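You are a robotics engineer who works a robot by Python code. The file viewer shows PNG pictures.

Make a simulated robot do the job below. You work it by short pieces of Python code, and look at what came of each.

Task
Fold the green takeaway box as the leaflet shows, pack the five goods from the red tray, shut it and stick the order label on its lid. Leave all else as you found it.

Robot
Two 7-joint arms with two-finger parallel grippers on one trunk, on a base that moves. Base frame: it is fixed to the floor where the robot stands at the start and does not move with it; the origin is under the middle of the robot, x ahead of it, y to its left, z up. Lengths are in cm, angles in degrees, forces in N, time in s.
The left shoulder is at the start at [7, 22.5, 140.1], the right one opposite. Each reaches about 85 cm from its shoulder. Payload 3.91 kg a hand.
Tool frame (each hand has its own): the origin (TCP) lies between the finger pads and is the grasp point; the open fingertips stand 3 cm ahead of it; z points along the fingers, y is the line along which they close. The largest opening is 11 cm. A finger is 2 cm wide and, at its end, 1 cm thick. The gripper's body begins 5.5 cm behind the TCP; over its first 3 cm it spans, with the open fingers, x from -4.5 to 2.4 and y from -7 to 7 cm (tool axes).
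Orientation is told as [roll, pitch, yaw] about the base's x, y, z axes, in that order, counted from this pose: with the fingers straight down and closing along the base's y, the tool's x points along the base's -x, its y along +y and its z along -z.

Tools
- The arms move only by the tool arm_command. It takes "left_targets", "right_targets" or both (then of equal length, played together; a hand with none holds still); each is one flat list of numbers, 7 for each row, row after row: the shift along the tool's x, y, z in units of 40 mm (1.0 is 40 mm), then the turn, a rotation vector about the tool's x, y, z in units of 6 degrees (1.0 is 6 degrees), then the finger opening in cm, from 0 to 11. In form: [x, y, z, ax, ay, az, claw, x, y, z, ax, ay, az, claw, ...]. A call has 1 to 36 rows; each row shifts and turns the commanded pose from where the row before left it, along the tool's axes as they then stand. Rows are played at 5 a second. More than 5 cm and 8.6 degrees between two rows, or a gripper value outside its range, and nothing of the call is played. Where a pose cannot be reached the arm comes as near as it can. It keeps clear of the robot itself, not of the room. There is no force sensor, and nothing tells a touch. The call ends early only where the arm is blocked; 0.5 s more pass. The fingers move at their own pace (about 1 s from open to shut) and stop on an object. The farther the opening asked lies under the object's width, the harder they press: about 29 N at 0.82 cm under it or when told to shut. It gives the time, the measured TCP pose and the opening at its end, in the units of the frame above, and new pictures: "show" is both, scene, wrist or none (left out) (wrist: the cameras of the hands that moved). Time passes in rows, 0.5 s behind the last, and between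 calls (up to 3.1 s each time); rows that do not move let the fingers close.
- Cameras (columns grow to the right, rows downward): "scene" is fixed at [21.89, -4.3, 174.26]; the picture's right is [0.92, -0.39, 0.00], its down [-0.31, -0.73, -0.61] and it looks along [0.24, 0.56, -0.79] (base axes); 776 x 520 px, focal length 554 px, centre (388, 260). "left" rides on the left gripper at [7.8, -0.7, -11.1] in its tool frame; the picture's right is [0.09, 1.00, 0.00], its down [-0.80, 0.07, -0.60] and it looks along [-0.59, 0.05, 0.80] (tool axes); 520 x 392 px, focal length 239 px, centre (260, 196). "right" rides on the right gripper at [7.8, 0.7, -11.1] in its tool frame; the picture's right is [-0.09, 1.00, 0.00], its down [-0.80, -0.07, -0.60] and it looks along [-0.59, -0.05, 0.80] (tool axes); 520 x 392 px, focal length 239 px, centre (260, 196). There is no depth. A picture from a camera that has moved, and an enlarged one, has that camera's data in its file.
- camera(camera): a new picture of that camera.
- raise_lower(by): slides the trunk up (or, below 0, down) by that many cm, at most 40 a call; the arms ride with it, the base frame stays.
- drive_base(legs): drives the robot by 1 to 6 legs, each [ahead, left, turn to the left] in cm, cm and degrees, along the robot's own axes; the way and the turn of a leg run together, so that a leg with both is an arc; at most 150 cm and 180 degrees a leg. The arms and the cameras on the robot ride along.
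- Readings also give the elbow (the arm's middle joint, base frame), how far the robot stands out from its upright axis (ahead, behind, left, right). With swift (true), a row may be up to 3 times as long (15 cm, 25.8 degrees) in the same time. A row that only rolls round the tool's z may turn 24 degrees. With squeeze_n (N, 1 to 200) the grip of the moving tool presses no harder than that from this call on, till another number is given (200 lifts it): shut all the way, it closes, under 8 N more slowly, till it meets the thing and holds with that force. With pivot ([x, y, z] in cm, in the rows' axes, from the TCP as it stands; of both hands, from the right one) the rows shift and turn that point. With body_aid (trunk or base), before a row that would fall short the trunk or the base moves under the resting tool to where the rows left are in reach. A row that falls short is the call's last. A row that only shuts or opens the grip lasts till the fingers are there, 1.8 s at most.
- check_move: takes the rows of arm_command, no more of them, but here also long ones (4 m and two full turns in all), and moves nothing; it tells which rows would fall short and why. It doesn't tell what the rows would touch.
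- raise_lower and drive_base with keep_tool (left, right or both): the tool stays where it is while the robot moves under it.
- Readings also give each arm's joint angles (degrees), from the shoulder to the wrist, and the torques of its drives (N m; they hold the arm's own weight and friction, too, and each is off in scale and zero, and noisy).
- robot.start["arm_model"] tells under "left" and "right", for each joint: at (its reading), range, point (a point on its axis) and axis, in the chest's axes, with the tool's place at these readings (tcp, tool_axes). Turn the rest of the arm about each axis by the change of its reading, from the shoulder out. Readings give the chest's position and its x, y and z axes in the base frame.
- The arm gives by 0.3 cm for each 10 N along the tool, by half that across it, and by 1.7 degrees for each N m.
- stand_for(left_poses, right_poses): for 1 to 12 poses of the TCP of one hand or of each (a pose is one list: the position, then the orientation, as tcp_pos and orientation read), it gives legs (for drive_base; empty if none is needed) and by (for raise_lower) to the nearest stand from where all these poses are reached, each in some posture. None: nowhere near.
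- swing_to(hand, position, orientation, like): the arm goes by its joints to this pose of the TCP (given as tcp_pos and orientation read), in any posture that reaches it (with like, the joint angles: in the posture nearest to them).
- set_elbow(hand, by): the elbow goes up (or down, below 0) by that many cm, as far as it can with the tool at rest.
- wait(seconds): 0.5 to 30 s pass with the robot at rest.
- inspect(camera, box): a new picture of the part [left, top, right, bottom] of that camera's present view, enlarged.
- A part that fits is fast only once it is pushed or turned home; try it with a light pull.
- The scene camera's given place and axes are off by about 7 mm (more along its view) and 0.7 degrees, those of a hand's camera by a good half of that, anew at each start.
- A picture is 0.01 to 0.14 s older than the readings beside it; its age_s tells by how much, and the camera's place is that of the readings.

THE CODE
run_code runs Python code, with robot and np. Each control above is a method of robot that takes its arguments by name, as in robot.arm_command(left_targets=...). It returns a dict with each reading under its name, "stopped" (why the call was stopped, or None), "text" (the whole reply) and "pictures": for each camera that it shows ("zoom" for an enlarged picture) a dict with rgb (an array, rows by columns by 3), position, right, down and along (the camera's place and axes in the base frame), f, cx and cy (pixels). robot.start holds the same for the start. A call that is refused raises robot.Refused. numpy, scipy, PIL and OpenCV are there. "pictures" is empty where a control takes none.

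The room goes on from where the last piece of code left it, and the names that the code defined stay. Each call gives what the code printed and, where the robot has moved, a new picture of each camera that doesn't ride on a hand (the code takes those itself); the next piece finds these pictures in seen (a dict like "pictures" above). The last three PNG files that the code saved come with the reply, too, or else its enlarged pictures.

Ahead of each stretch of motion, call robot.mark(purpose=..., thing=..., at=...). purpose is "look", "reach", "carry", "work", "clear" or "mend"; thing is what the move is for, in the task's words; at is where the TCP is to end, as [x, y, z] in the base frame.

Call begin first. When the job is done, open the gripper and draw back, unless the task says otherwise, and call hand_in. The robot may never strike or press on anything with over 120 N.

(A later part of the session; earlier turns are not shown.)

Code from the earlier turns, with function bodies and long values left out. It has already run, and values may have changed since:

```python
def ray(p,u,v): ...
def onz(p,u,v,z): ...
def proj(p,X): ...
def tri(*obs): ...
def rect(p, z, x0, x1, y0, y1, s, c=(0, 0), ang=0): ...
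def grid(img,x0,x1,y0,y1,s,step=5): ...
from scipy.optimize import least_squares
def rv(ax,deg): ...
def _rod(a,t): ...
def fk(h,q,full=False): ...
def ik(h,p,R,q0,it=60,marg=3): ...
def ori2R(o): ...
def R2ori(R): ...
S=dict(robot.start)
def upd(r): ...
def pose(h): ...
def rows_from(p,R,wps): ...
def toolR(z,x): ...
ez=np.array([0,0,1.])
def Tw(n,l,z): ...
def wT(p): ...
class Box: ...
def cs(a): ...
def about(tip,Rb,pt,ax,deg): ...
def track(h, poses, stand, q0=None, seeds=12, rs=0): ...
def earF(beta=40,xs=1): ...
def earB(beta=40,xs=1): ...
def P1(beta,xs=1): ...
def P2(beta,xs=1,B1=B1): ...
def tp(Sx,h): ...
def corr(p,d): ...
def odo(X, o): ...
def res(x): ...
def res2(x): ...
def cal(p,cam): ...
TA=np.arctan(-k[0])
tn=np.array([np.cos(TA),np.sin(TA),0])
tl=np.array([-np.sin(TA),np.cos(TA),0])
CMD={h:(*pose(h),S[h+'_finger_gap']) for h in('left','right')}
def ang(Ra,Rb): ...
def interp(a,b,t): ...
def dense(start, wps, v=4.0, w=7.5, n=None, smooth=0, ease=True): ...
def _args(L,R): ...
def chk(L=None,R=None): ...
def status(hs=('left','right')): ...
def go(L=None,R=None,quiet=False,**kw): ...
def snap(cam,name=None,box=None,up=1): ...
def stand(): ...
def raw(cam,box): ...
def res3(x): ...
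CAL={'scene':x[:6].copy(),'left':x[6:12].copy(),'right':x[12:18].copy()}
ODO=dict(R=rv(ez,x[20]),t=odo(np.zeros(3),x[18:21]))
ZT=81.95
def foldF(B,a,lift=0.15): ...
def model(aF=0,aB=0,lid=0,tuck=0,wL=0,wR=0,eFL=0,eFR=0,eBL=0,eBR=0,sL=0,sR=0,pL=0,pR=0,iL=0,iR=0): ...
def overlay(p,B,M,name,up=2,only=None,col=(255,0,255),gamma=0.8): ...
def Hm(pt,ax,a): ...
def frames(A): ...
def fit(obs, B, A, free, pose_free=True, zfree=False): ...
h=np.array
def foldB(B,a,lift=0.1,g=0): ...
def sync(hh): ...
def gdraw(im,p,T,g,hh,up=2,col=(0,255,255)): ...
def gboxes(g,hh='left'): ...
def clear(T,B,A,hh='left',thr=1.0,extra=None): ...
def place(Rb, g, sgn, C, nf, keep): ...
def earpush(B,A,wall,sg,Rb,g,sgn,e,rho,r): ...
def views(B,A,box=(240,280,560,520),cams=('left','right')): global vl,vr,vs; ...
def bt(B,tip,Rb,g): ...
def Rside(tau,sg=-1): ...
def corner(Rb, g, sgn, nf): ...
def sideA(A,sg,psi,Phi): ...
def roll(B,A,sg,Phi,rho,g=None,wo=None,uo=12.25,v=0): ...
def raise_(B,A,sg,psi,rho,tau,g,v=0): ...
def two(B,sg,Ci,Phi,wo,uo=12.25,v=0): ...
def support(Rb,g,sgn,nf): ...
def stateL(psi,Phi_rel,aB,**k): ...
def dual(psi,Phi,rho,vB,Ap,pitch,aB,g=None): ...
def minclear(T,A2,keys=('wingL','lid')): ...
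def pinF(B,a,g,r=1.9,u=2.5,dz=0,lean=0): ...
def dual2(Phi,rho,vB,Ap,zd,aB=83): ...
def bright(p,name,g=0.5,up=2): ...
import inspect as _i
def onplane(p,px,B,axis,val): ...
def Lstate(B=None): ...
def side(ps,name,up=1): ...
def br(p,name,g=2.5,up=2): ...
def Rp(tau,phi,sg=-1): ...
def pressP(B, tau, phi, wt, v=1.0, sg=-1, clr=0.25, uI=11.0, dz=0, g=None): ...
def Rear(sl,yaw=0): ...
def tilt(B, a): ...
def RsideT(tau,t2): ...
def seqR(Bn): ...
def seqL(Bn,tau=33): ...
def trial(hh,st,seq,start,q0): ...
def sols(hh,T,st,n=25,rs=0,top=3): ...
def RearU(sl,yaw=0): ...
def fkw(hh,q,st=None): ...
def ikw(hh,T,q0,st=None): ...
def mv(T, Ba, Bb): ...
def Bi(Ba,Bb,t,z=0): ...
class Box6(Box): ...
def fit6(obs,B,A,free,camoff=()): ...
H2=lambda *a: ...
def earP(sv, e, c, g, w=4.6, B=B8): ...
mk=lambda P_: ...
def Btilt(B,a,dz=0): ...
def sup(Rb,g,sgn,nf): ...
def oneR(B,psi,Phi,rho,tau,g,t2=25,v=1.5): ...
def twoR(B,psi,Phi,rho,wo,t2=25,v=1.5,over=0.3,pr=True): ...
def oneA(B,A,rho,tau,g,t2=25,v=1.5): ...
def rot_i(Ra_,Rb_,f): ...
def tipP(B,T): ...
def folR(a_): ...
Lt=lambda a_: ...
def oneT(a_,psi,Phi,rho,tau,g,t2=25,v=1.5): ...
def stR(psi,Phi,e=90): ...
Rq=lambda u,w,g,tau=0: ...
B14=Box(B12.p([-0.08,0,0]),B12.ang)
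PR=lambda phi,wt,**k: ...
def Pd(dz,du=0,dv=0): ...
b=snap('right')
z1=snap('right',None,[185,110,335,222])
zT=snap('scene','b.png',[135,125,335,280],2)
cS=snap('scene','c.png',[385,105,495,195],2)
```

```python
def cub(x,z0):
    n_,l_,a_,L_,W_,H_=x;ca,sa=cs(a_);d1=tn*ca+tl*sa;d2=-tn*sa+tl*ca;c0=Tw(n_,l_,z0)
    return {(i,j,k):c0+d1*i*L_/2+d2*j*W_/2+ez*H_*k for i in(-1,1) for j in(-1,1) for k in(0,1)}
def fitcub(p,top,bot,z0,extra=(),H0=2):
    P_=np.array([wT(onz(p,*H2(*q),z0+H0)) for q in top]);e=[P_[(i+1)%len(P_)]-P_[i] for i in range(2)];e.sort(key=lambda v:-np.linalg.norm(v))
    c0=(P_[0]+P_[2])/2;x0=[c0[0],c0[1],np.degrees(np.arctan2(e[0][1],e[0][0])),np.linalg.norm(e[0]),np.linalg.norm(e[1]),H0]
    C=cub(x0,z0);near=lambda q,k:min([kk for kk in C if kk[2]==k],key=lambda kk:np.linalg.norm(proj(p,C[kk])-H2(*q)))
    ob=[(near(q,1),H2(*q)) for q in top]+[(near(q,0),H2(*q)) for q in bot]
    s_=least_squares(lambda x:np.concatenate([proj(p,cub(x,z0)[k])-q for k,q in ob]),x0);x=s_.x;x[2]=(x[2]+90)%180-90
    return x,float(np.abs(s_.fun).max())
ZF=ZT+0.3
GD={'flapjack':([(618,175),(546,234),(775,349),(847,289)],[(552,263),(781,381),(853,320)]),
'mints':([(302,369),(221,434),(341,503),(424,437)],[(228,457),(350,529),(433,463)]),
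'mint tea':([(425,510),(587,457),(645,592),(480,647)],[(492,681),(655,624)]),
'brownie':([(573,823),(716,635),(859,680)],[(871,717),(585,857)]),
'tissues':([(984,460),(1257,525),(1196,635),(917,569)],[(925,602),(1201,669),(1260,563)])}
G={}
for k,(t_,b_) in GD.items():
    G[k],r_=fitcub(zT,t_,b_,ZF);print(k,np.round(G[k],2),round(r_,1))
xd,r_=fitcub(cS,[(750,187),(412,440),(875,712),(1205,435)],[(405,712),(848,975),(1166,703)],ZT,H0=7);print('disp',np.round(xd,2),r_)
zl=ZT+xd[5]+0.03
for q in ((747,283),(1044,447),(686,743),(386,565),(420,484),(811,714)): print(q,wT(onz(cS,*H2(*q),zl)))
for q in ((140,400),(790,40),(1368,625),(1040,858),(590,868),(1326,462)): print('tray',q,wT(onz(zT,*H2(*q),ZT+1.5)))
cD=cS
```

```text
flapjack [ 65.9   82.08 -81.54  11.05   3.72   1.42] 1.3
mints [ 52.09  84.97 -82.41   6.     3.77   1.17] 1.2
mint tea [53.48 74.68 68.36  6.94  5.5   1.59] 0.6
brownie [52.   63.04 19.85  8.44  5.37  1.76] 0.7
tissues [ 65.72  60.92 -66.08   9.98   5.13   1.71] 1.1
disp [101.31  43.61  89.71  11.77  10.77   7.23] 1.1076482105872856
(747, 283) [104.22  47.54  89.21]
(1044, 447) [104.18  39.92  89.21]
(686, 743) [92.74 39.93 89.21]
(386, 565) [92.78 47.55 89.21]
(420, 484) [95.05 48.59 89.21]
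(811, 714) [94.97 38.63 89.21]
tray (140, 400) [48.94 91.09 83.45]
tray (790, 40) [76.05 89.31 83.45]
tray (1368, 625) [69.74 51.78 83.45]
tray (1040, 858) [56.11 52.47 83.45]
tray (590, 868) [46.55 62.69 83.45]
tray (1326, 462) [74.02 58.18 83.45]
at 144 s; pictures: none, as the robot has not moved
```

```python
cS=snap('scene',None,[250,230,550,460])
obs=[(cS,'outerL',(-19.55,7.73,0),H2(495,77)),(cS,'base',(-11.7,-7.73,0),H2(257,400)),(cS,'back',(11.55,15.33,0),H2(925,362)),(cS,'front',(-11.55,-15.21,0),H2(227,317)),(cS,'base',(11.7,7.73,0),H2(915,474)),(cS,'wingR',(17.43,27.27,0),H2(1102,252)),(cS,'wingR',(17.43,21.87,0),H2(1079,343))]
AF=dict(aF=86,aB=85,lid=0,eFL=90,eBL=90,eFR=90,eBR=90,sL=90,pL=90,iL=90,sR=90,pR=90,iR=90)
B15,A15=fit(obs,B14,AF,['aF','aB','lid'])
def Rtab(yaw,tau=0):
    # fingers down; yaw 0: camera toward the robot (-n); tau: wrist leans to the camera's side
    c_,s_=cs(yaw);x=-(tn*c_+tl*s_);R_=toolR(-ez,x);return R_@rv([0,1,0],-tau)
def pickP(k,tau=0,g=8,dz=0):
    x=G[k];yaw=x[2]%180;return (Tw(x[0],x[1],ZF+0.25+dz)-3*Rtab(yaw,tau)[:,2],Rtab(yaw,tau),g)
print(Rtab(90,20)@h([0,0,1.])@tl)
byaw=B15.ang-np.degrees(TA)+180
def placeP(u,v,w=0.4,tau=0,g=8): return (B15.p([u,v,w])-3*Rtab(byaw,tau)[:,2],Rtab(byaw,tau),g)
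def wingP(B,A,sg,g,d=4.8,s=10.3,kap=25,back=0):
    F=frames(A)['wing'+('R' if sg>0 else 'L')];Q=F[:3,:3];dv=Q@h([sg,0,0.]);sv=Q@h([0,1.,0]);c_,s_=cs(kap)
    z=-dv*s_-sv*c_;x=dv*c_-sv*s_;t=(F@h([sg*(10.73+d),15.33+s,0,1]))[:3]-z*back;return bt(B,t,toolR(z,x),g)
labL=(Tw(91.6,43.7,89.2),toolR(tn,-tl),3)
KP={'left':[pickP('flapjack'),pickP('mints'),pickP('tissues'),pickP('brownie',25),placeP(5,2.7),placeP(4,-3.6),placeP(4,-3.6,9),wingP(B15,A15,-1,0),wingP(B15,dict(A15,wL=103),-1,0),wingP(B15,dict(A15,wL=103,lid=45,aB=89),-1,0),labL],
 'right':[wingP(B15,A15,1,0),wingP(B15,dict(A15,wR=103),1,0),wingP(B15,dict(A15,wR=103,lid=45,aB=89),1,0)]}
for n_,l_,hd,z_ in ((12,28,0,133),(12,31,0,133),(12,26,0,128)):
    st=(*Tw(n_,l_,0)[:2],np.degrees(TA)+hd,z_);print('---',n_,l_,hd,z_)
    for hh in KP:
        for T_ in KP[hh]: print(hh,wT(T_[0]),sols(hh,T_,st,n=7,top=2))
```

```text
T [55.14 27.74 82.11] ang-TA -88.96 {'aF': 85.6, 'aB': 84.5, 'lid': -0.5} res cm [-0.   -0.05  0.13  0.15  0.15  0.05 -0.04 -0.05 -0.19 -0.06  0.03 -0.02 -0.08  0.04]
0.34202014332566866
--- 12 28 0 133
left [65.9  82.08 85.5 ] [(3, [65, 28, -132, 5, -51, 47, -169])]
left [52.09 84.97 85.5 ] [(24, [78, 17, 122, 63, 60, 2, -76]), (7, [16, 58, -12, 55, -76, -29, 158])]
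left [65.72 60.92 85.5 ] [(23, [21, 6, 17, 69, -35, -91, 131]), (17, [65, 41, -89, 60, -67, -8, -140])]
left [50.8  62.61 85.22] [(32, [-18, 60, -17, 112, -32, -49, 99]), (31, [51, 75, -98, 112, -26, -41, 125])]
left [57.93 22.79 85.51] [(10, [64, -2, -93, 57, -73, -20, -122])]
left [51.61 23.67 85.51] [(17, [6, -5, -38, 87, -6, -95, 135]), (11, [65, 4, -99, 76, -73, -21, -108])]
left [51.61 23.67 94.11] [(13, [86, 3, -109, 90, -70, -4, -93]), (7, [7, -7, -38, 98, -3, -108, 132])]
left [ 64.57  44.71 102.71] [(25, [97, 43, -112, 85, -58, 28, 49])]
left [ 58.83  37.17 103.32] [(5, [115, 17, -127, 112, -60, -6, -166])]
left [49.46 37.   95.05] [(20, [-23, 17, -54, 115, 63, -13, 6])]
left [91.6 43.7 89.2] []
right [ 65.18  11.12 102.71] [(24, [97, 41, -113, 83, -59, 30, 46])]
right [ 59.17  18.44 103.32] [(3, [116, 17, -129, 112, -59, -6, -169])]
right [49.8  18.27 95.05] [(20, [-21, 21, -56, 117, 63, -15, 9]), (3, [56, 28, -113, 116, -68, -112, -169])]
--- 12 31 0 133
left [65.9  82.08 85.5 ] [(21, [72, 22, 126, 23, 62, 18, -47]), (12, [77, 40, -131, 36, -48, 30, -160])]
left [52.09 84.97 85.5 ] [(25, [79, 11, 122, 70, 59, 0, -76]), (6, [12, 57, -11, 63, -77, -29, 164])]
left [65.72 60.92 85.5 ] [(23, [20, 4, 14, 71, -32, -92, 132]), (16, [66, 39, -90, 62, -67, -9, -136])]
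left [50.8  62.61 85.22] [(30, [48, 72, -95, 113, -29, -46, 128]), (25, [-26, 2, 9, 114, -1, -64, 15])]
left [57.93 22.79 85.51] [(10, [63, -8, -91, 49, -74, -22, -124])]
left [51.61 23.67 85.51] [(14, [9, -8, -41, 82, -2, -94, 135]), (10, [64, -2, -98, 70, -73, -22, -109])]
left [51.61 23.67 94.11] [(13, [85, -2, -109, 84, -71, -3, -92]), (7, [10, -9, -41, 93, 0, -107, 134])]
left [ 64.57  44.71 102.71] [(27, [97, 40, -112, 86, -57, 27, 53])]
left [ 58.83  37.17 103.32] [(8, [114, 12, -126, 108, -61, -4, -163])]
left [49.46 37.   95.05] [(20, [-23, 11, -55, 112, 64, -10, 3])]
left [91.6 43.7 89.2] []
right [ 65.18  11.12 102.71] [(23, [98, 44, -114, 82, -61, 31, 42])]
right [ 59.17  18.44 103.32] [(3, [123, 18, -138, 115, -50, -4, -169])]
right [49.8  18.27 95.05] [(22, [-41, 7, -31, 122, 36, -7, 1]), (19, [-20, 29, -56, 119, 64, -18, 14])]
--- 12 26 0 128
left [65.9  82.08 85.5 ] [(7, [83, 42, -139, 33, -49, 39, -163]), (6, [79, 31, 141, 23, 59, 35, -60])]
left [52.09 84.97 85.5 ] [(22, [88, 21, 124, 67, 58, 11, -84])]
left [65.72 60.92 85.5 ] [(15, [75, 47, -98, 67, -69, -2, -135]), (15, [23, 4, 24, 75, -36, -100, 127])]
left [50.8  62.61 85.22] [(25, [62, 83, -103, 118, -34, -38, 128]), (22, [-21, -1, 27, 118, -34, -71, 31])]
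left [57.93 22.79 85.51] [(12, [77, 3, -104, 71, -72, -7, -110])]
left [51.61 23.67 85.51] [(13, [78, 7, -107, 88, -71, -11, -98]), (12, [4, -5, -34, 96, -9, -103, 134])]
left [51.61 23.67 94.11] [(15, [97, 7, -111, 99, -69, 4, -88])]
left [ 64.57  44.71 102.71] [(21, [105, 46, -114, 87, -62, 33, 49]), (4, [-57, 143, 35, 92, -34, 43, 65])]
left [ 58.83  37.17 103.32] [(4, [123, 22, -127, 116, -62, 0, -168])]
left [49.46 37.   95.05] [(17, [-26, 18, -52, 127, 64, -16, -1])]
left [91.6 43.7 89.2] [(9, [48, -5, 5, 12, 0, 31, 83])]
right [ 65.18  11.12 102.71] [(23, [104, 40, -114, 86, -60, 33, 51])]
right [ 59.17  18.44 103.32] [(5, [123, 15, -126, 112, -61, 2, -166])]
right [49.8  18.27 95.05] [(20, [-25, 14, -54, 124, 63, -15, -5])]
at 144 s; pictures: 376_zoom.png
```

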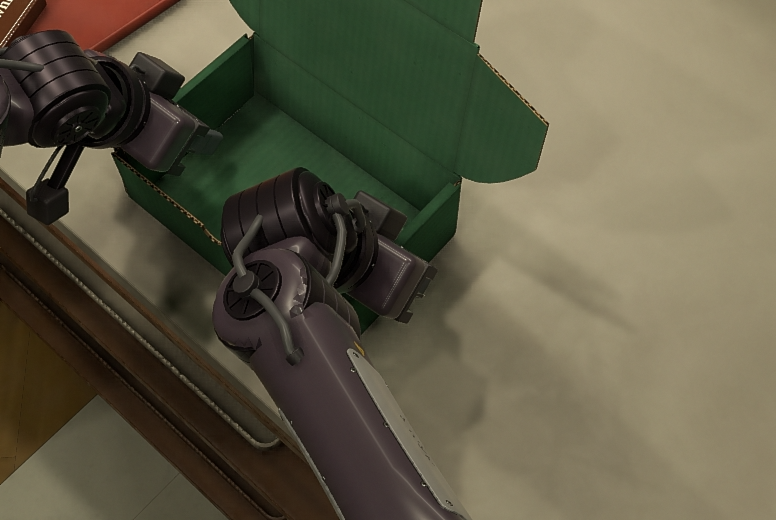

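```python
import time;t0=time.time()
def lidseq(B,A,sg,kap,lam=40):
    k='wR' if sg>0 else 'wL';l0=A['lid'];a0=A['aB']
    s=[wingP(B,A,sg,3,kap=kap,back=5)]+[wingP(B,dict(A,**{k:w_}),sg,0,kap=kap) for w_ in (0,20,40,60,80,103)]
    return s+[wingP(B,dict(A,**{k:103},lid=l_,aB=89),sg,0,kap=kap) for l_ in (10,25,lam)]
for n_,z_ in ((12,133),(12,144),(4,140)):
    st=(*Tw(n_,28,0)[:2],np.degrees(TA),z_)
    for kap in (35,48):
        r=track('right',[(w[0],w[1]) for w in lidseq(B15,A15,1,kap)],st,q0=[15,40,-40,80,-45,-35,-30])
        print(n_,z_,kap,round(r[1],2),round(r[2]),np.round(r[3][[1,4,6,9]]).astype(int).tolist())
print(time.time()-t0)
```

```text
12 133 35 4.12 3 [[87, 47, -101, 80, -61, 32, 39], [75, 60, -87, 120, -56, -22, 111], [75, 37, -87, 114, -81, -41, 169], [75, 18, -139, 118, -20, -110, 168]]
12 133 48 4.2 3 [[78, 50, -93, 77, -57, 40, 34], [56, 69, -77, 126, -34, -29, 94], [62, 37, -81, 119, -81, -66, 169], [76, 12, -144, 112, -16, -112, 169]]
12 144 35 1.81 3 [[69, 40, -92, 66, -60, 26, 27], [48, 55, -76, 109, -42, -30, 90], [31, 26, -52, 101, -79, -76, 141], [63, 8, -144, 96, -15, -104, 169]]
12 144 48 3.44 3 [[64, 41, -89, 59, -57, 39, 21], [30, 61, -67, 113, -18, -29, 71], [35, 38, -84, 110, 19, -80, 75], [57, 4, -144, 85, -14, -112, 169]]
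4 140 35 0.53 3 [[81, 23, -110, 40, -59, 47, 26], [62, 48, -79, 96, -50, -21, 93], [57, 25, -70, 89, -79, -57, 150], [74, 10, -144, 97, -15, -95, 169]]
4 140 48 1.98 3 [[77, 24, -111, 35, -50, 61, 27], [45, 55, -69, 103, -30, -24, 79], [38, 31, -63, 101, -32, -77, 105], [67, 5, -144, 87, -15, -106, 169]]
0.9862620830535889
at 144 s; pictures: none, as the robot has not moved
```

```python
for n_,z_ in ((12,133),(12,144),(4,140)):
    st=(*Tw(n_,28,0)[:2],np.degrees(TA),z_)
    for kap in (35,48):
        sq=lidseq(B15,A15,1,kap)[::-1];W=[sq[0]]+dense(sq[0],sq[1:],v=3,w=7,ease=False)
        r=track('right',[(w[0],w[1]) for w in W],st,q0=[-35,10,-20,120,20,-10,0]);ix=np.linspace(0,len(W)-1,7).astype(int)[::-1]
        print(n_,z_,kap,round(r[1],2),round(r[2]),np.round(r[3][ix]).astype(int).tolist())
```

```text
12 133 35 9.51 3 [[27, -20, 24, 95, 8, -112, -107], [18, -20, 16, 102, 22, -112, -102], [8, -11, -1, 114, 46, -109, -87], [3, 6, -25, 122, 56, -95, -47], [-4, -20, -28, 117, 81, -55, -63], [-22, 0, -44, 125, 65, -35, -26], [-31, 11, -45, 116, 52, -3, 3]]
12 133 48 2.27 3 [[78, 52, -86, 73, -69, 41, 26], [43, 54, -45, 92, -67, 13, 42], [10, 44, -11, 114, -68, -22, 62], [-17, -19, -3, 129, -3, -75, -25], [-7, -20, -33, 119, 81, -46, -61], [-25, 5, -45, 121, 58, -18, -13], [-31, 8, -43, 106, 51, 16, 8]]
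12 144 35 4.52 3 [[27, -16, 28, 80, 15, -112, -120], [40, -20, 67, 63, -81, -112, -36], [10, -20, 32, 96, -81, -81, 4], [-13, -11, -5, 113, 4, -74, -24], [4, 5, -42, 103, 73, -72, -24], [-21, 8, -41, 108, 52, -29, 1], [-27, 6, -39, 93, 46, 8, 16]]
12 144 48 0.0 12 [[64, 43, -80, 57, -69, 37, 13], [30, 42, -36, 75, -69, 5, 23], [-1, 25, -3, 100, -63, -29, 32], [-17, 11, -9, 115, -19, -52, 17], [-8, 4, -39, 107, 59, -52, -14], [-24, 6, -41, 102, 51, -9, 5], [-26, -1, -35, 80, 48, 29, 20]]
4 140 35 0.73 3 [[47, -11, 39, 58, -8, -112, -98], [43, -18, 55, 62, -62, -106, -44], [29, -20, 40, 81, -81, -92, 3], [5, -12, -3, 102, 12, -80, -29], [17, 6, -40, 95, 55, -82, -8], [-7, 5, -39, 105, 52, -40, -1], [-17, 6, -38, 95, 44, -3, 13]]
4 140 48 0.0 6 [[81, 26, -114, 33, -56, 66, 22], [48, 32, -39, 53, -77, 4, 17], [16, 13, 5, 86, -75, -41, 29], [-3, -4, 0, 106, -24, -62, 5], [8, 4, -38, 99, 56, -62, -11], [-12, 4, -39, 100, 50, -20, 3], [-17, 1, -36, 83, 46, 17, 16]]
at 144 s; pictures: none, as the robot has not moved
```

```python
pm,Rm=pose('right')
Ru=bt(B15,[11.0,0.8,5.6],RsideT(-6,31),4.0);Lu=bt(B15,[-11.4,-0.4,5.8],Rp(33,0),3.4)
WR=[interp(CMD['right'],(pm,Rm,0),.55),(pm,Rm,4.0),(pm+ez*0.7-B15.d([0.15,0,0]),Rm,4.0)];WR+=dense(WR[-1],[Ru],n=2,ease=False)
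WL=[CMD['left']]*3+dense(CMD['left'],[Lu],n=2,ease=False)
print([clear(w,B15,A15,'right',0.4) for w in WR[2:]],[clear(w,B15,A15,'left',0.4) for w in WL[2:]],tipP(B15,CMD['left']))
if chk(WL,WR):
    robot.mark(purpose='clear',thing='green takeaway box: let go of both side walls',at=Ru[0].tolist())
    go(WL,WR,squeeze_n=200)
    z1=snap('right',None,[215,70,345,168]);br(z1,'a.png',3,2);b=snap('right');br(b,'b.png',2,2);a=snap('left');br(a,'c.png',2,2)
```

```text
[{'spineR/rail': 0.3, 'innerR/rail': 0.3}, {}, {}] [{}, {}, {}] [-11.3   0.2   2.7]
check 5 rows: every row is in reach
t 145.8
left T [52.81 39.16 90.5 ] err(tool) [ 0.03  0.06 -0.11] 0.3 gap 3.42 q [ 14.  14.  -6.  73. -33. -46.  19.] tau [8.77, 3.39, 3.42, 6.25, 0.3, 0.25, -0.01]
right T [54.59 16.83 90.07] err(tool) [ 0.12 -0.15  0.18] 0.2 gap 3.96 q [ 28.  -2. -62.  62.  31. -74.  48.] tau [18.29, -4.29, 3.21, 11.45, 0.69, 0.36, 0.02]
at 146 s; pictures: scene, a.png, b.png, c.png
```

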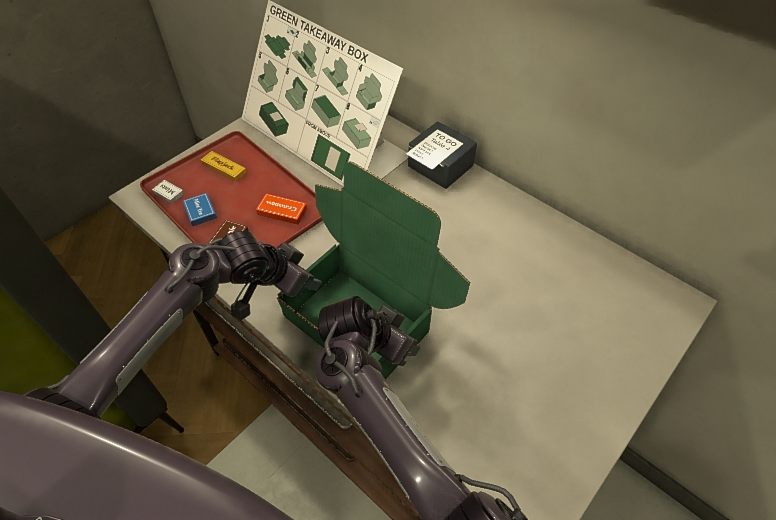

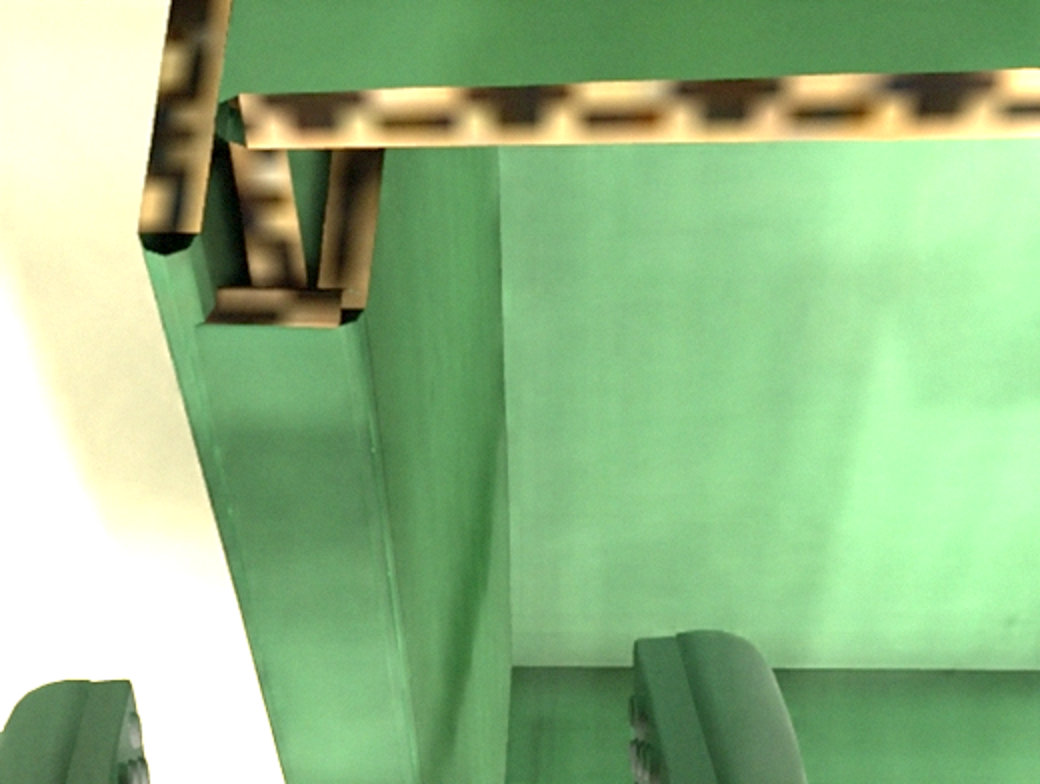

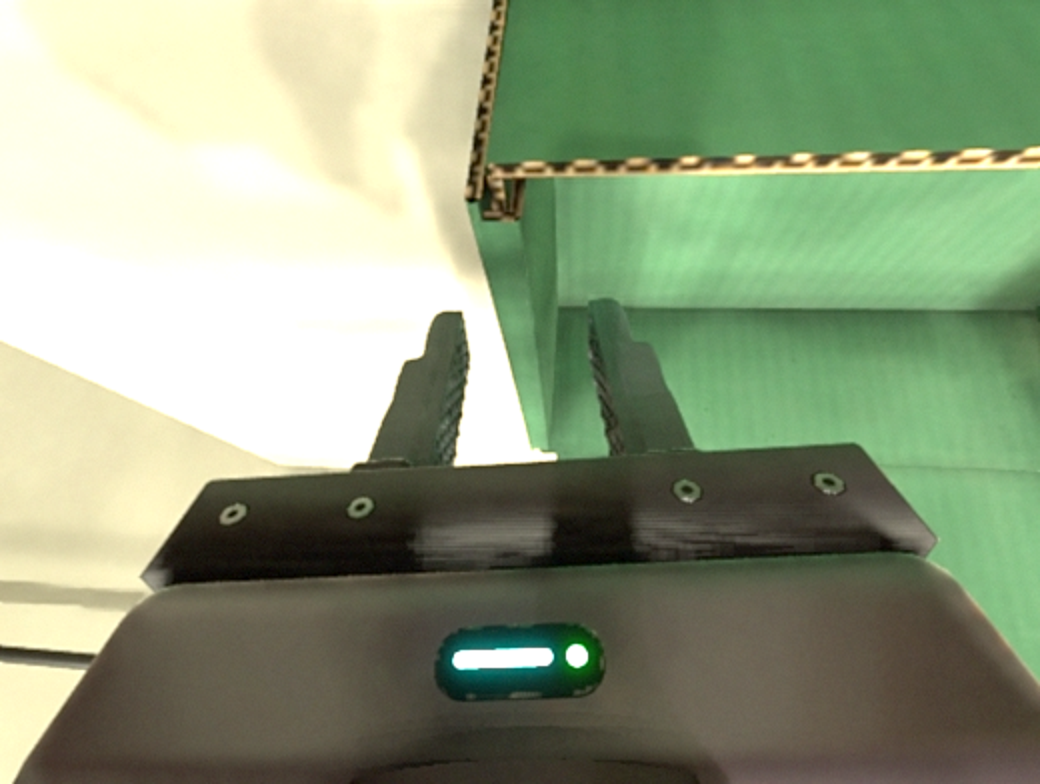

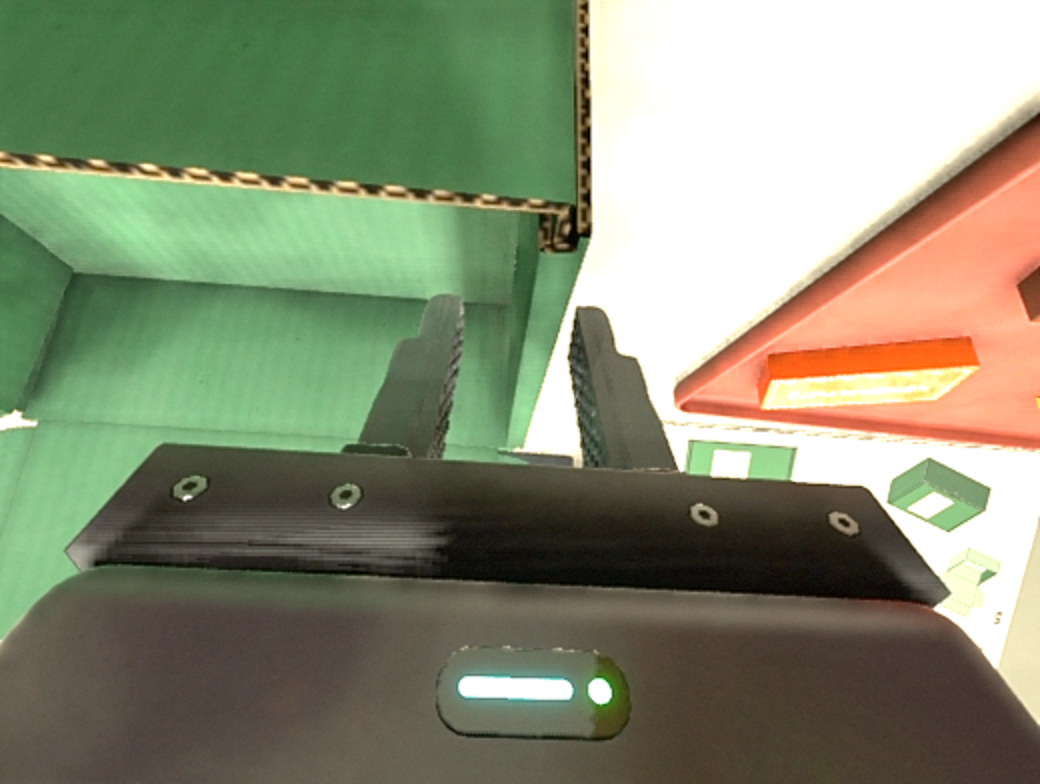

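```python
z=snap('left',None,[0,90,87,155]);br(z,'a.png',3,2)
st0=stand();st1=(*Tw(11,29.5,0)[:2],np.degrees(TA),133.0)
def carry(T,sa,sb):  # a hand pose that rides with the robot from stand sa to sb
    Q=rv(ez,sb[2]-sa[2]);pa=h([sa[0],sa[1],sa[3]]);pb=h([sb[0],sb[1],sb[3]]);return (pb+Q@(T[0]-pa),Q@T[1],T[2])
Lf=(Tw(49.5,60,95.5),Rtab(20,15),7.5)
Rf=wingP(B15,A15,1,3,kap=48);Rf=(Tw(60,-2,96),Rf[1],3)
L0=carry(Lf,st1,st0);R0w=carry(Rf,st1,st0);print(wT(L0[0]),wT(R0w[0]))
Lup=(CMD['left'][0]-CMD['left'][1][:,2]*5.5,CMD['left'][1],3.4);Rup=(CMD['right'][0]-CMD['right'][1][:,2]*4+ez*1.5,CMD['right'][1],4)
qw=ikw('right',R0w,[25,45,-45,75,-55,5,10]);qb=ikw('right',Rup,S['right_joint angles']);print(np.round(qw[0]),qw[1:],np.round(qb[0]))
mid=[(*fkw('right',qb[0]+(qw[0]-qb[0])*t),3) for t in (.25,.5,.75)]
print([wT(m_[0]) for m_ in mid])
WR=dense(CMD['right'],[Rup,R0w],v=4.5,w=8,smooth=1);WL=dense(CMD['left'],[Lup,L0],n=len(WR),smooth=1)
print(len(WR),[clear(w,B15,A15,'right',1.5) for w in WR],[clear(w,B15,A15,'left',1.5) for w in WL])
ok=chk(WL,WR)
for hh,W in (('left',WL),('right',WR)):
    r=track(hh,[(w[0],w[1]) for w in W],stand(),S[hh+'_joint angles']);print(hh,r[1:3],np.round(r[3][::4]))
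for t in np.linspace(0,1,6):
    hd=st0[2]+(st1[2]-st0[2])*t;s_=(st0[0]+(st1[0]-st0[0])*t,st0[1]+(st1[1]-st0[1])*t,hd,133)
    print(wT(carry(L0,st0,s_)[0]),clear(carry(L0,st0,s_),B15,A15,'left',5),wT(carry(R0w,st0,s_)[0]),clear(carry(R0w,st0,s_),B15,A15,'right',5))
```

```text
[ 29.21  39.35 102.49] [ 61.16 -14.81 102.99]
[ 74.  57. -99.  64. -64.  50.  10.] (np.float64(3.0833565269194094e-06), np.float64(1.5536921075956064e-05)) [ 31.   2. -67.  73.  32. -85.  50.]
[array([63.86, 18.39, 96.13]), array([67.23, 12.81, 93.98]), array([65.63, -0.93, 94.49])]
16 [{'outerR/tip-': 1.0, 'spineR/tip-': 1.0}, {'spineR/tip+': 1.4, 'innerR/tip+': 1.4}, {}, {}, {}, {}, {}, {}, {}, {}, {}, {}, {}, {}, {}, {}] [{'earFL/tip+': 1.4, 'outerL/tip+': 1.3, 'outerL/fin+': 1.3, 'spineL/tip+': 1.3, 'spineL/fin+': 1.3, 'spineL/tip-': 1.2, 'spineL/fin-': 1.2, 'innerL/tip-': 1.2, 'innerL/fin-': 1.2}, {'earFL/tip+': 1.5, 'outerL/tip+': 1.3, 'spineL/tip+': 1.3, 'spineL/tip-': 1.2, 'innerL/tip-': 1.2}, {}, {}, {}, {}, {}, {}, {}, {}, {}, {}, {}, {}, {}, {}]
check 16 rows: every row is in reach
left (np.float64(0.0008644517041477856), np.float64(11.48127906484049)) [[ 14.  17.  -9.  74. -35. -45.  24.]
 [  6.  19.  -1.  92. -46. -56.  39.]
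 [ -1.  11.  11. 104. -62. -71.  55.]
 [ -7. -10.  25. 118. -52. -90.  37.]]
right (np.float64(0.00033772277870553884), np.float64(8.358399175635554)) [[ 29.   0. -65.  67.  29. -80.  51.]
 [  6.  14. -34. 100.   1. -68.  29.]
 [  4.  11.   7.  97. -73. -49.  34.]
 [ 27.  53. -30.  81. -73.  10.  27.]]
[29.21 39.35 95.5 ] {} [ 61.16 -14.81  96.  ] {}
[33.6  43.89 95.5 ] {} [ 61.51 -12.46  96.  ] {}
[37.83 48.21 95.5 ] {} [ 61.56 -10.03  96.  ] {}
[41.91 52.32 95.5 ] {} [61.32 -7.49 96.  ] {}
[45.8  56.25 95.5 ] {} [60.8  -4.82 96.  ] {}
[49.5 60.  95.5] {} [60. -2. 96.] {}
at 146 s; pictures: scene, a.png
```

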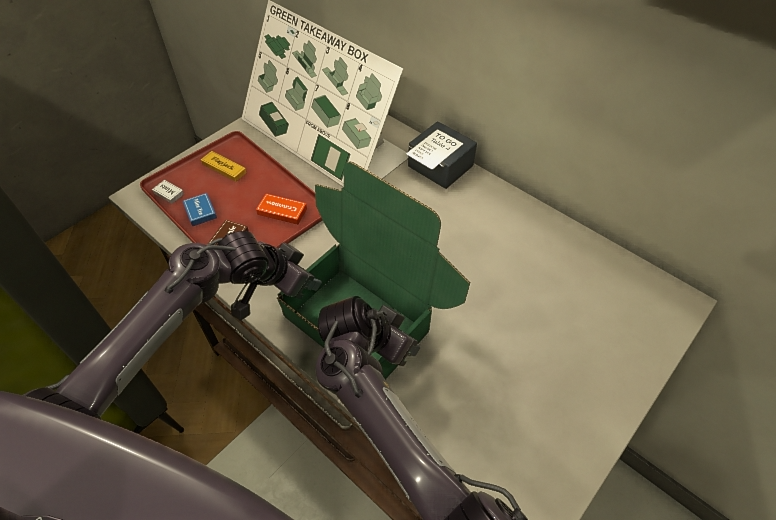

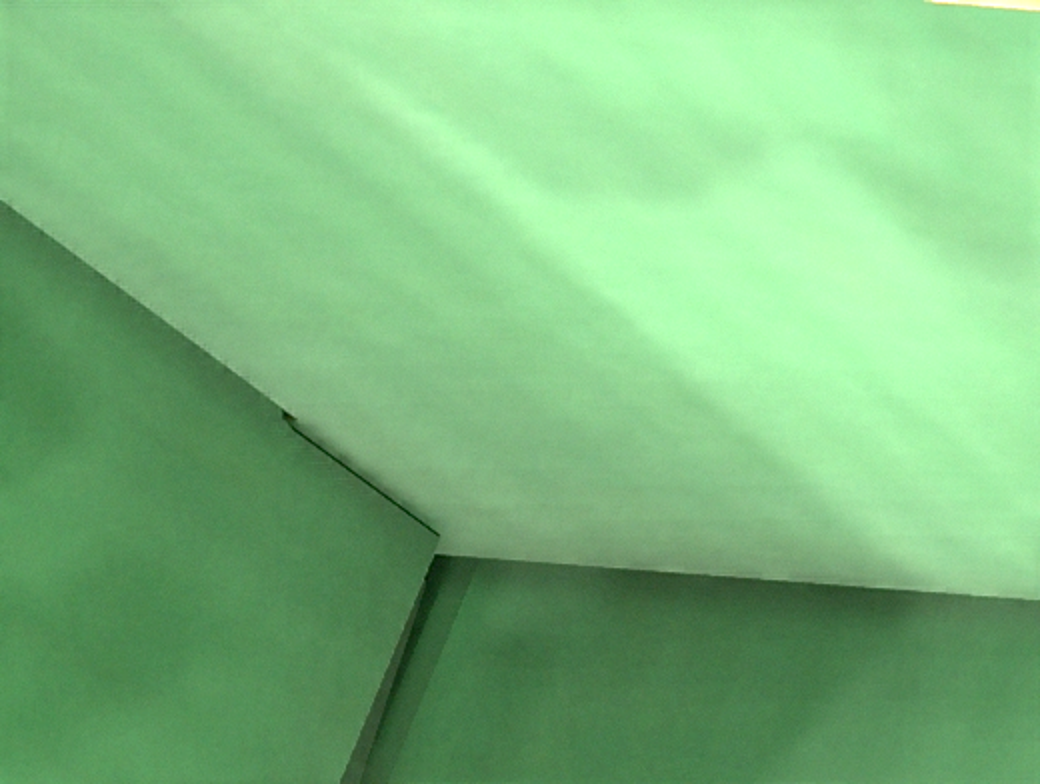

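```python
robot.mark(purpose='reach',thing='brownie on the red tray',at=Lf[0].tolist())
if go(WL,WR):
    r=upd(robot.raise_lower(by=-7));print(r['stopped'],S['chest position'])
    s_=stand();d_=h(st1[:2])-h(s_[:2]);th=st1[2]-s_[2];hm=np.radians(s_[2]+th/2);sc=np.sinc(th/360)
    leg=[float((d_[0]*np.cos(hm)+d_[1]*np.sin(hm))/sc),float((-d_[0]*np.sin(hm)+d_[1]*np.cos(hm))/sc),float(th)];print(leg)
    r=upd(robot.drive_base(legs=[leg]));print(r['stopped'],[l for l in r['text'].split('\n') if l.split(':')[0] not in robot.start])
    print(stand(),wT(h([*stand()[:2],0])));
    for hh in('left','right'): CMD[hh]=(*pose(hh),CMD[hh][2])
    status()
    a=snap('left','a.png',None,2);b=snap('right','b.png',None,2)
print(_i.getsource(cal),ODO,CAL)
```

```text
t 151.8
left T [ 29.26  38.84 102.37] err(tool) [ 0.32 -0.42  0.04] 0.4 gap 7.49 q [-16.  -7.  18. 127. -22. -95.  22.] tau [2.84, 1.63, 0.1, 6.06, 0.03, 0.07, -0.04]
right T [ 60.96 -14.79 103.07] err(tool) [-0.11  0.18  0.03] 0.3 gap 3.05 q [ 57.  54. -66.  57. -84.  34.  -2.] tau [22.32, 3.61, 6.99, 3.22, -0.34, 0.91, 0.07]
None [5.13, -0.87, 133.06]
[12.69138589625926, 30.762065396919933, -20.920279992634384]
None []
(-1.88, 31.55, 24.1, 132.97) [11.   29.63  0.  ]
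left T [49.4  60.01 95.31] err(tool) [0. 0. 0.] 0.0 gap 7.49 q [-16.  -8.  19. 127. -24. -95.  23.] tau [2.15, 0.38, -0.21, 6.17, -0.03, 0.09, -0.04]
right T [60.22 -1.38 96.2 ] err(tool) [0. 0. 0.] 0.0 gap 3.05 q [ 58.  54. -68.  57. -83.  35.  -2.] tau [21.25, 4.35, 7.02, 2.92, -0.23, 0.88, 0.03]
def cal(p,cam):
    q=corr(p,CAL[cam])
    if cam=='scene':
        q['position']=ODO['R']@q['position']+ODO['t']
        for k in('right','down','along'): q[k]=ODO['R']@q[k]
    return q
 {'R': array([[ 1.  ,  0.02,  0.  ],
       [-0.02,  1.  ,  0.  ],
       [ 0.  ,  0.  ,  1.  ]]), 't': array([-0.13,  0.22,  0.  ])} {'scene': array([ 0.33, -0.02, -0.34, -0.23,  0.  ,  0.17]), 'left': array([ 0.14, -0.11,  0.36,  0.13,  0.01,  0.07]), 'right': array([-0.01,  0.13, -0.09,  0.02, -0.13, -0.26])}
at 155 s; pictures: scene, a.png, b.png
```

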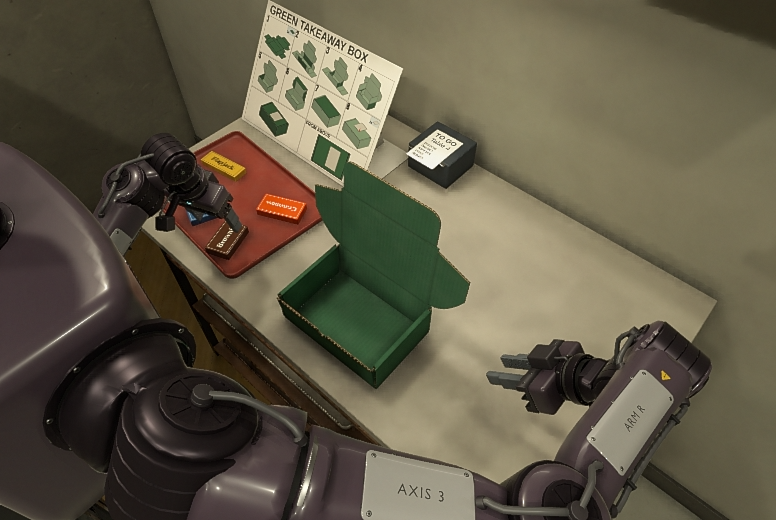

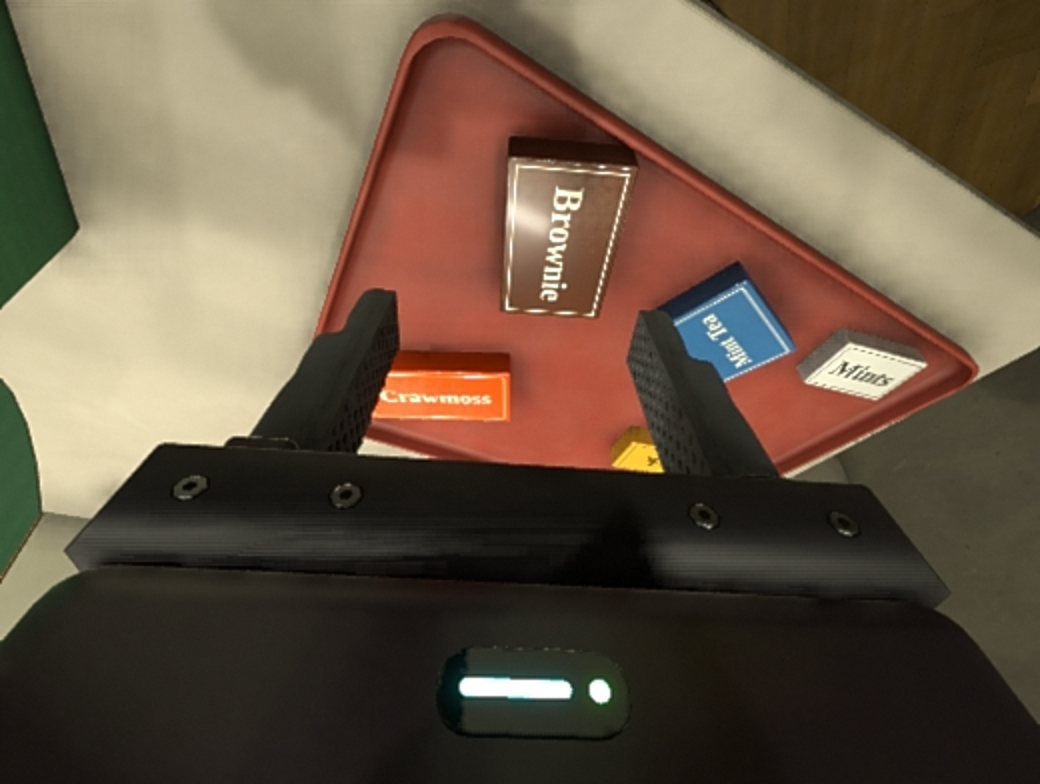

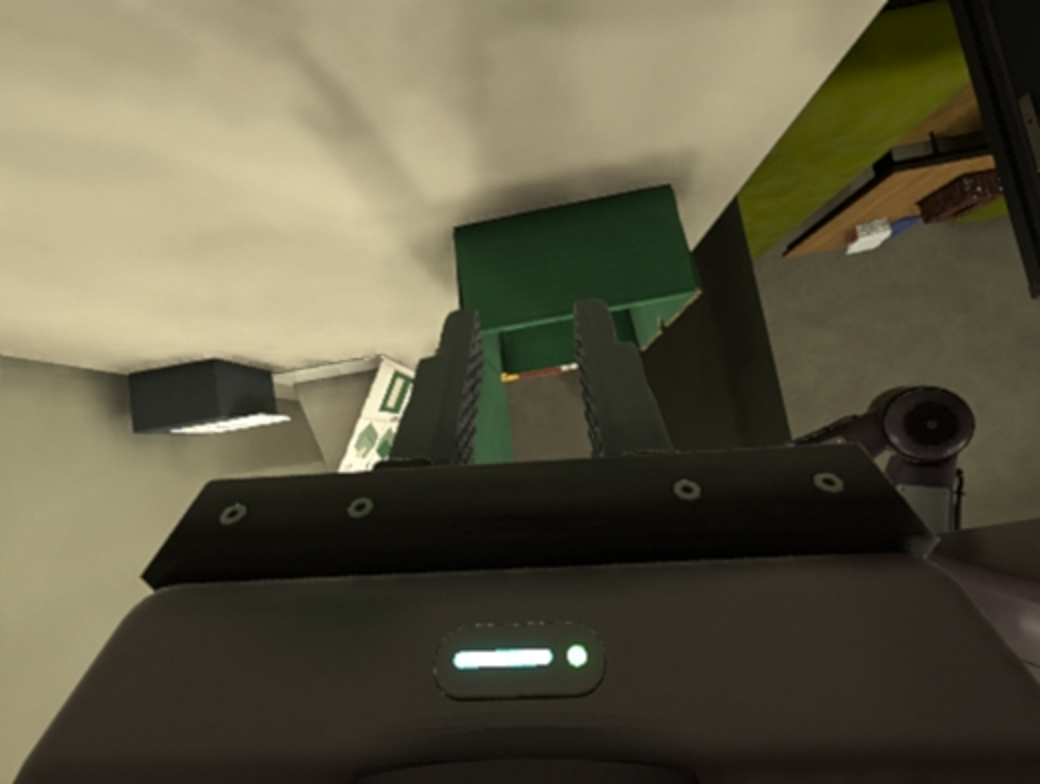

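```python
sB=snap('scene','a.png',[255,150,495,400],2);zL=snap('left','b.png',[235,55,475,215],2);zR=snap('right','c.png',[205,75,365,195],2)
print([np.asarray(p_['rgb']).shape for p_ in (sB,zL,zR)])
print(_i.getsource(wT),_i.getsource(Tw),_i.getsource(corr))
```

```text
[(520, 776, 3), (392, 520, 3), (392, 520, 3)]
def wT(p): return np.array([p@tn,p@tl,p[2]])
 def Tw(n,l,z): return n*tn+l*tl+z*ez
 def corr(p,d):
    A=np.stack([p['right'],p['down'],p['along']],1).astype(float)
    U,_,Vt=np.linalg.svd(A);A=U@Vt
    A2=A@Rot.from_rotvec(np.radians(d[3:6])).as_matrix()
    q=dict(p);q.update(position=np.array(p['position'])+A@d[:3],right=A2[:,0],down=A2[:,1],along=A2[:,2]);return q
at 155 s; pictures: a.png, b.png, c.png
```

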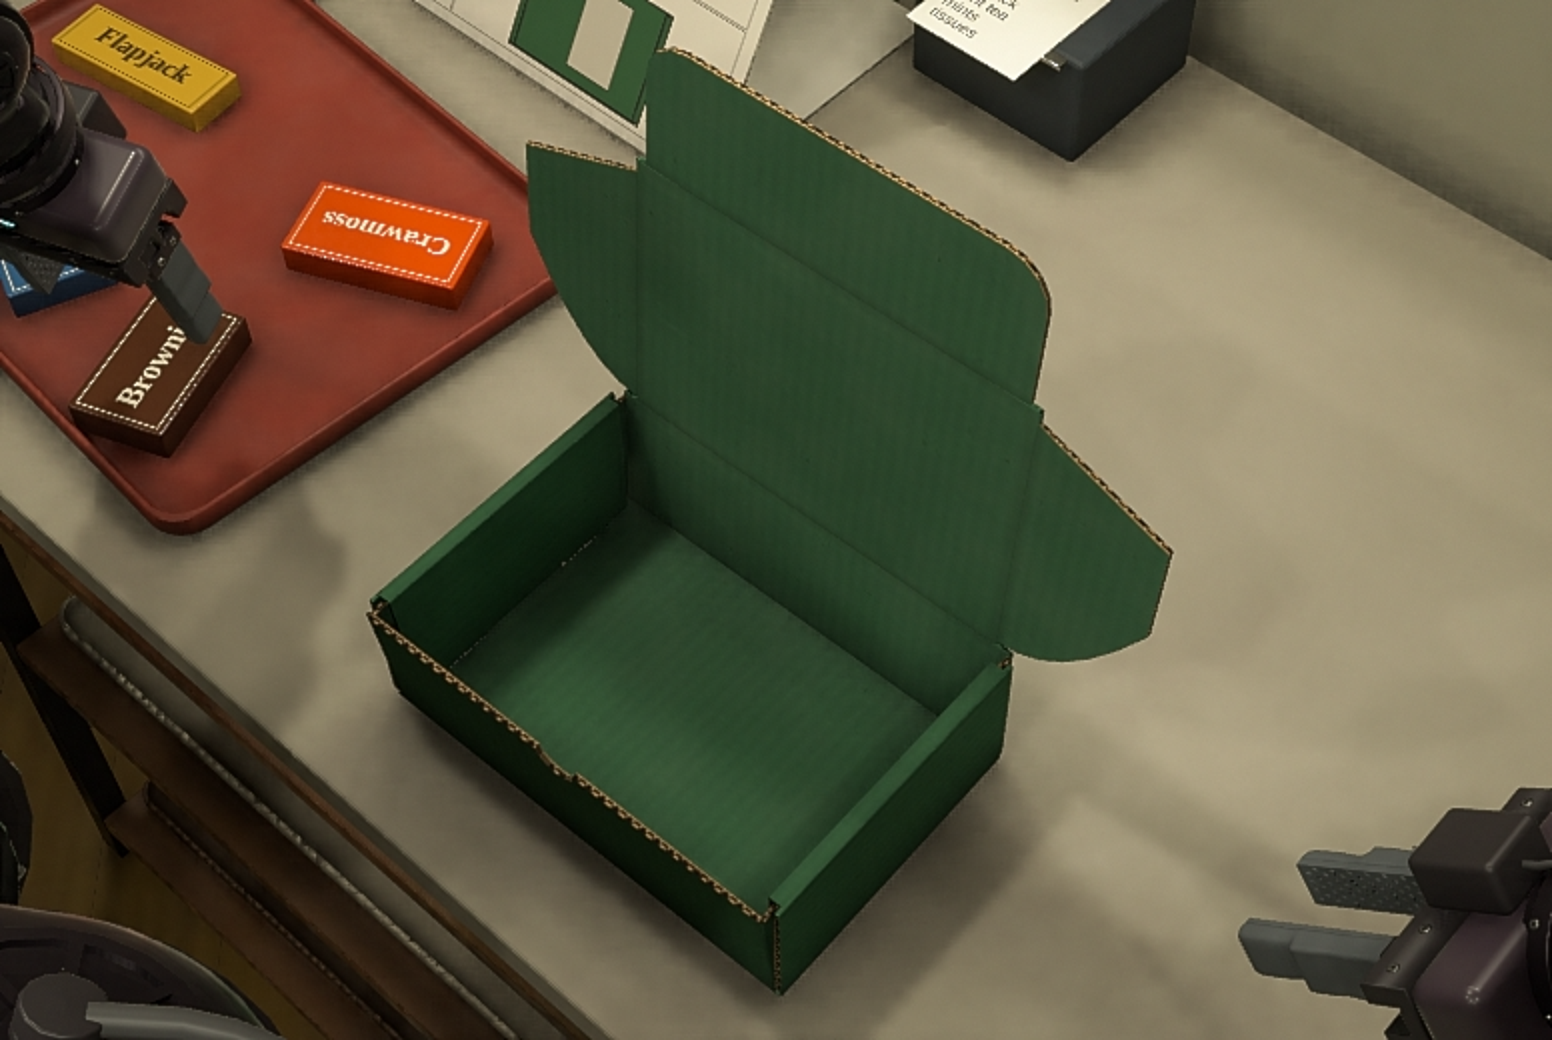

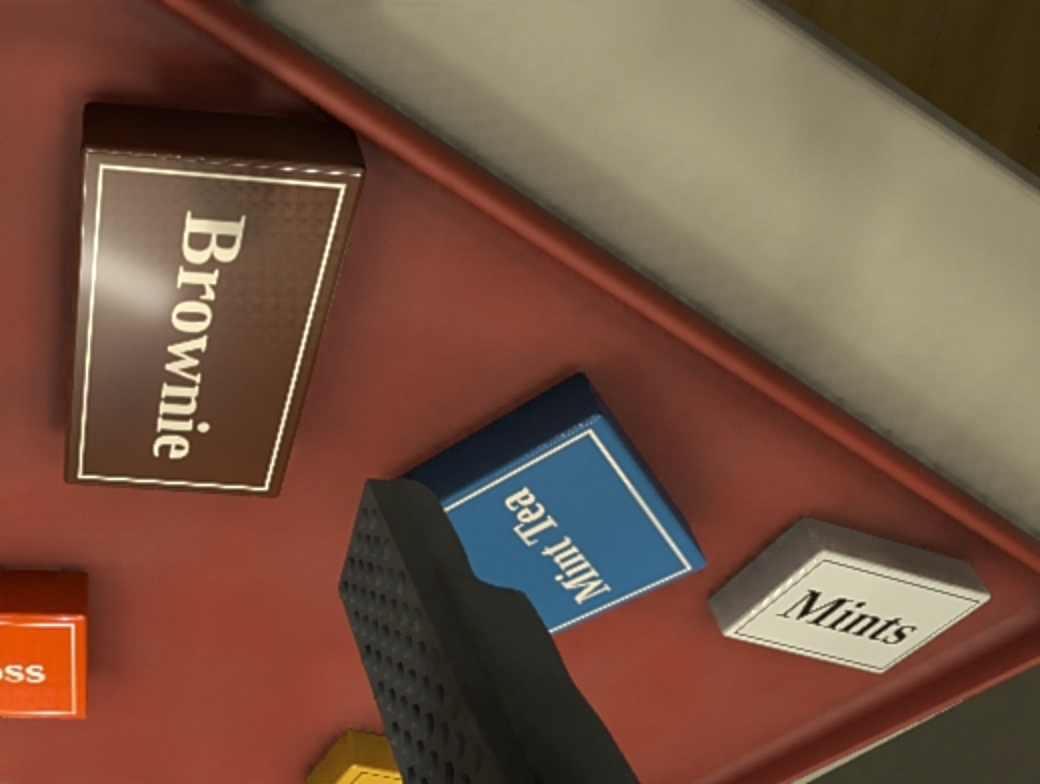

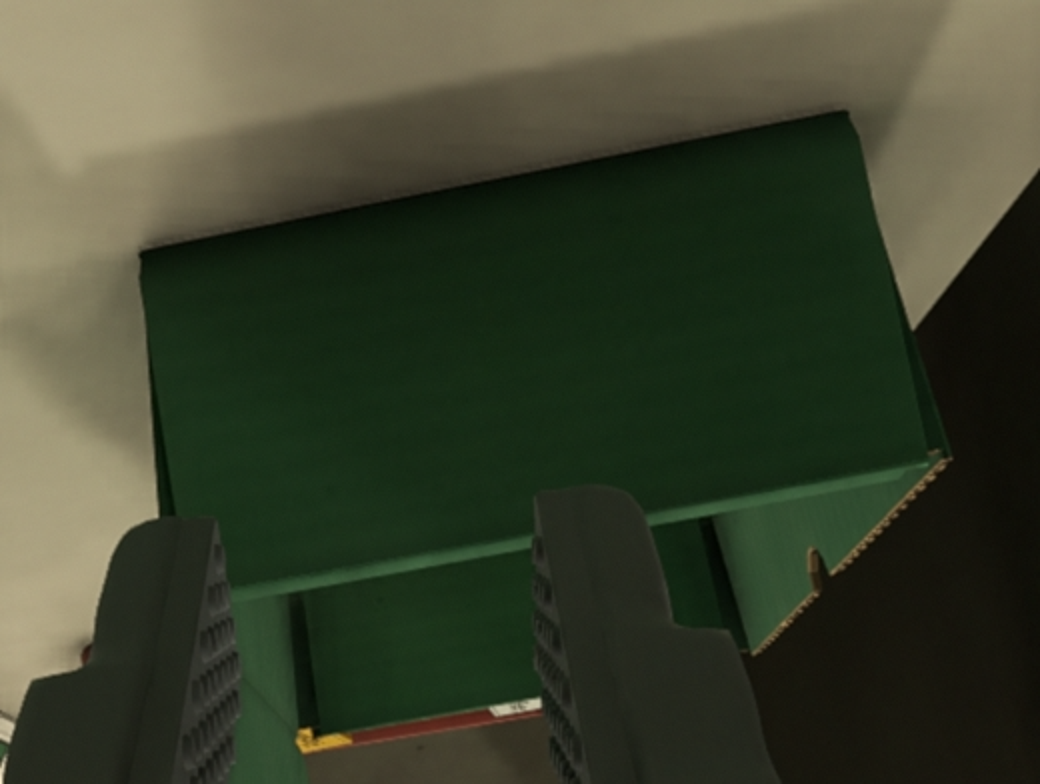

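```python
obsB=[(sB,'outerL',(-19.55,7.73,0),H2(614,394)),(sB,'outerL',(-19.55,-7.73,0),H2(373,601)),(sB,'base',(-11.7,-7.73,0),H2(399,692)),(sB,'base',(11.7,-7.73,0),H2(781,993)),(sB,'base',(11.7,7.73,0),H2(1001,754)),(sB,'outerR',(19.55,-7.73,0),H2(777,906)),
 (sB,'back',(11.55,15.33,0),H2(1010,652)),(sB,'front',(-11.55,-15.21,0),H2(369,613)),(sB,'front',(11.55,-15.21,0),H2(764,919)),(sB,'wingR',(17.43,27.27,0),H2(1171,552)),(sB,'wingR',(17.43,21.87,0),H2(1150,636)),(sB,'wingL',(-17.43,27.27,0),H2(527,144)),(sB,'lid',(10.73,30.28,0),H2(1043,407))]
B16,A16=fit(obsB,B15,A15,['aF','aB','lid'])
def near(p,X,q): return min(X,key=lambda x:np.linalg.norm(proj(p,x)-q))
pts=[]
for k,qs in (('brownie',[(82,151),(366,167),(277,497),(65,483)]),('mint tea',[(601,415),(707,565)]),('mints',[(822,549),(990,597),(880,673),(719,633)])):
    X=[v for kk,v in cub(G[k],ZF).items() if kk[2]==1]
    for q in qs: pts.append((zL,near(zL,X,H2(*q)),H2(*q)))
X=[v for kk,v in cub(G['tissues'],ZF).items() if kk[2]==1];pts.append((zL,near(zL,X,H2(87,718)),H2(87,718)))
F=frames(A16)
for k,q3,q in (('base',(11.8,7.73,-.1),(139,252)),('base',(11.8,-7.73,-.1),(848,111)),('front',(11.6,-15.21,-.1),(951,460)),('front',(-11.55,-15.21,0),(752,654))): pts.append((zR,B16.p((F[k]@np.r_[q3,1])[:3]),H2(*q)))
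pr=h([*stand()[:2],0])
def tf(x,X): return pr+rv(ez,x[0])@(X-pr)+h([x[1],x[2],x[3]])
def rs(x): return np.concatenate([(proj(p,tf(x,X))-q)*((X-p['position'])@p['along'])/p['f'] for p,X,q in pts]+[[x[3]*0.3]])
s_=least_squares(rs,np.zeros(4));print(np.round(s_.x,2),np.round(rs(np.zeros(4)),2),np.round(s_.fun,2))
```

```text
T [55.49 28.34 82.11] ang-TA -88.36 {'aF': 85.5, 'aB': 86.2, 'lid': -2.3} res cm [ 0.02 -0.07  0.08 -0.02  0.11  0.12 -0.05 -0.   -0.12 -0.08 -0.04  0.15  0.06  0.1   0.04  0.03  0.04  0.04 -0.   -0.12 -0.1  -0.06 -0.02 -0.15
 -0.03  0.08]
[ 0.44 -0.01 -0.13  0.17] [-0.11 -0.06 -0.27  0.2  -0.43  0.05 -0.32 -0.05 -0.57  0.1  -0.62  0.12 -0.59  0.14 -0.69  0.13 -0.74  0.11 -0.55  0.11 -0.52 -0.12 -0.15 -0.24
  0.06 -0.26  0.06 -0.34 -0.15 -0.04  0.  ] [ 0.17 -0.17  0.08  0.06 -0.04  0.01  0.01 -0.07 -0.09 -0.01 -0.06  0.03  0.03  0.03  0.04  0.01 -0.04  0.02  0.06  0.04 -0.1  -0.08 -0.11  0.06
  0.01 -0.   -0.01 -0.12 -0.02  0.13  0.05]
at 155 s; pictures: none, as the robot has not moved
```

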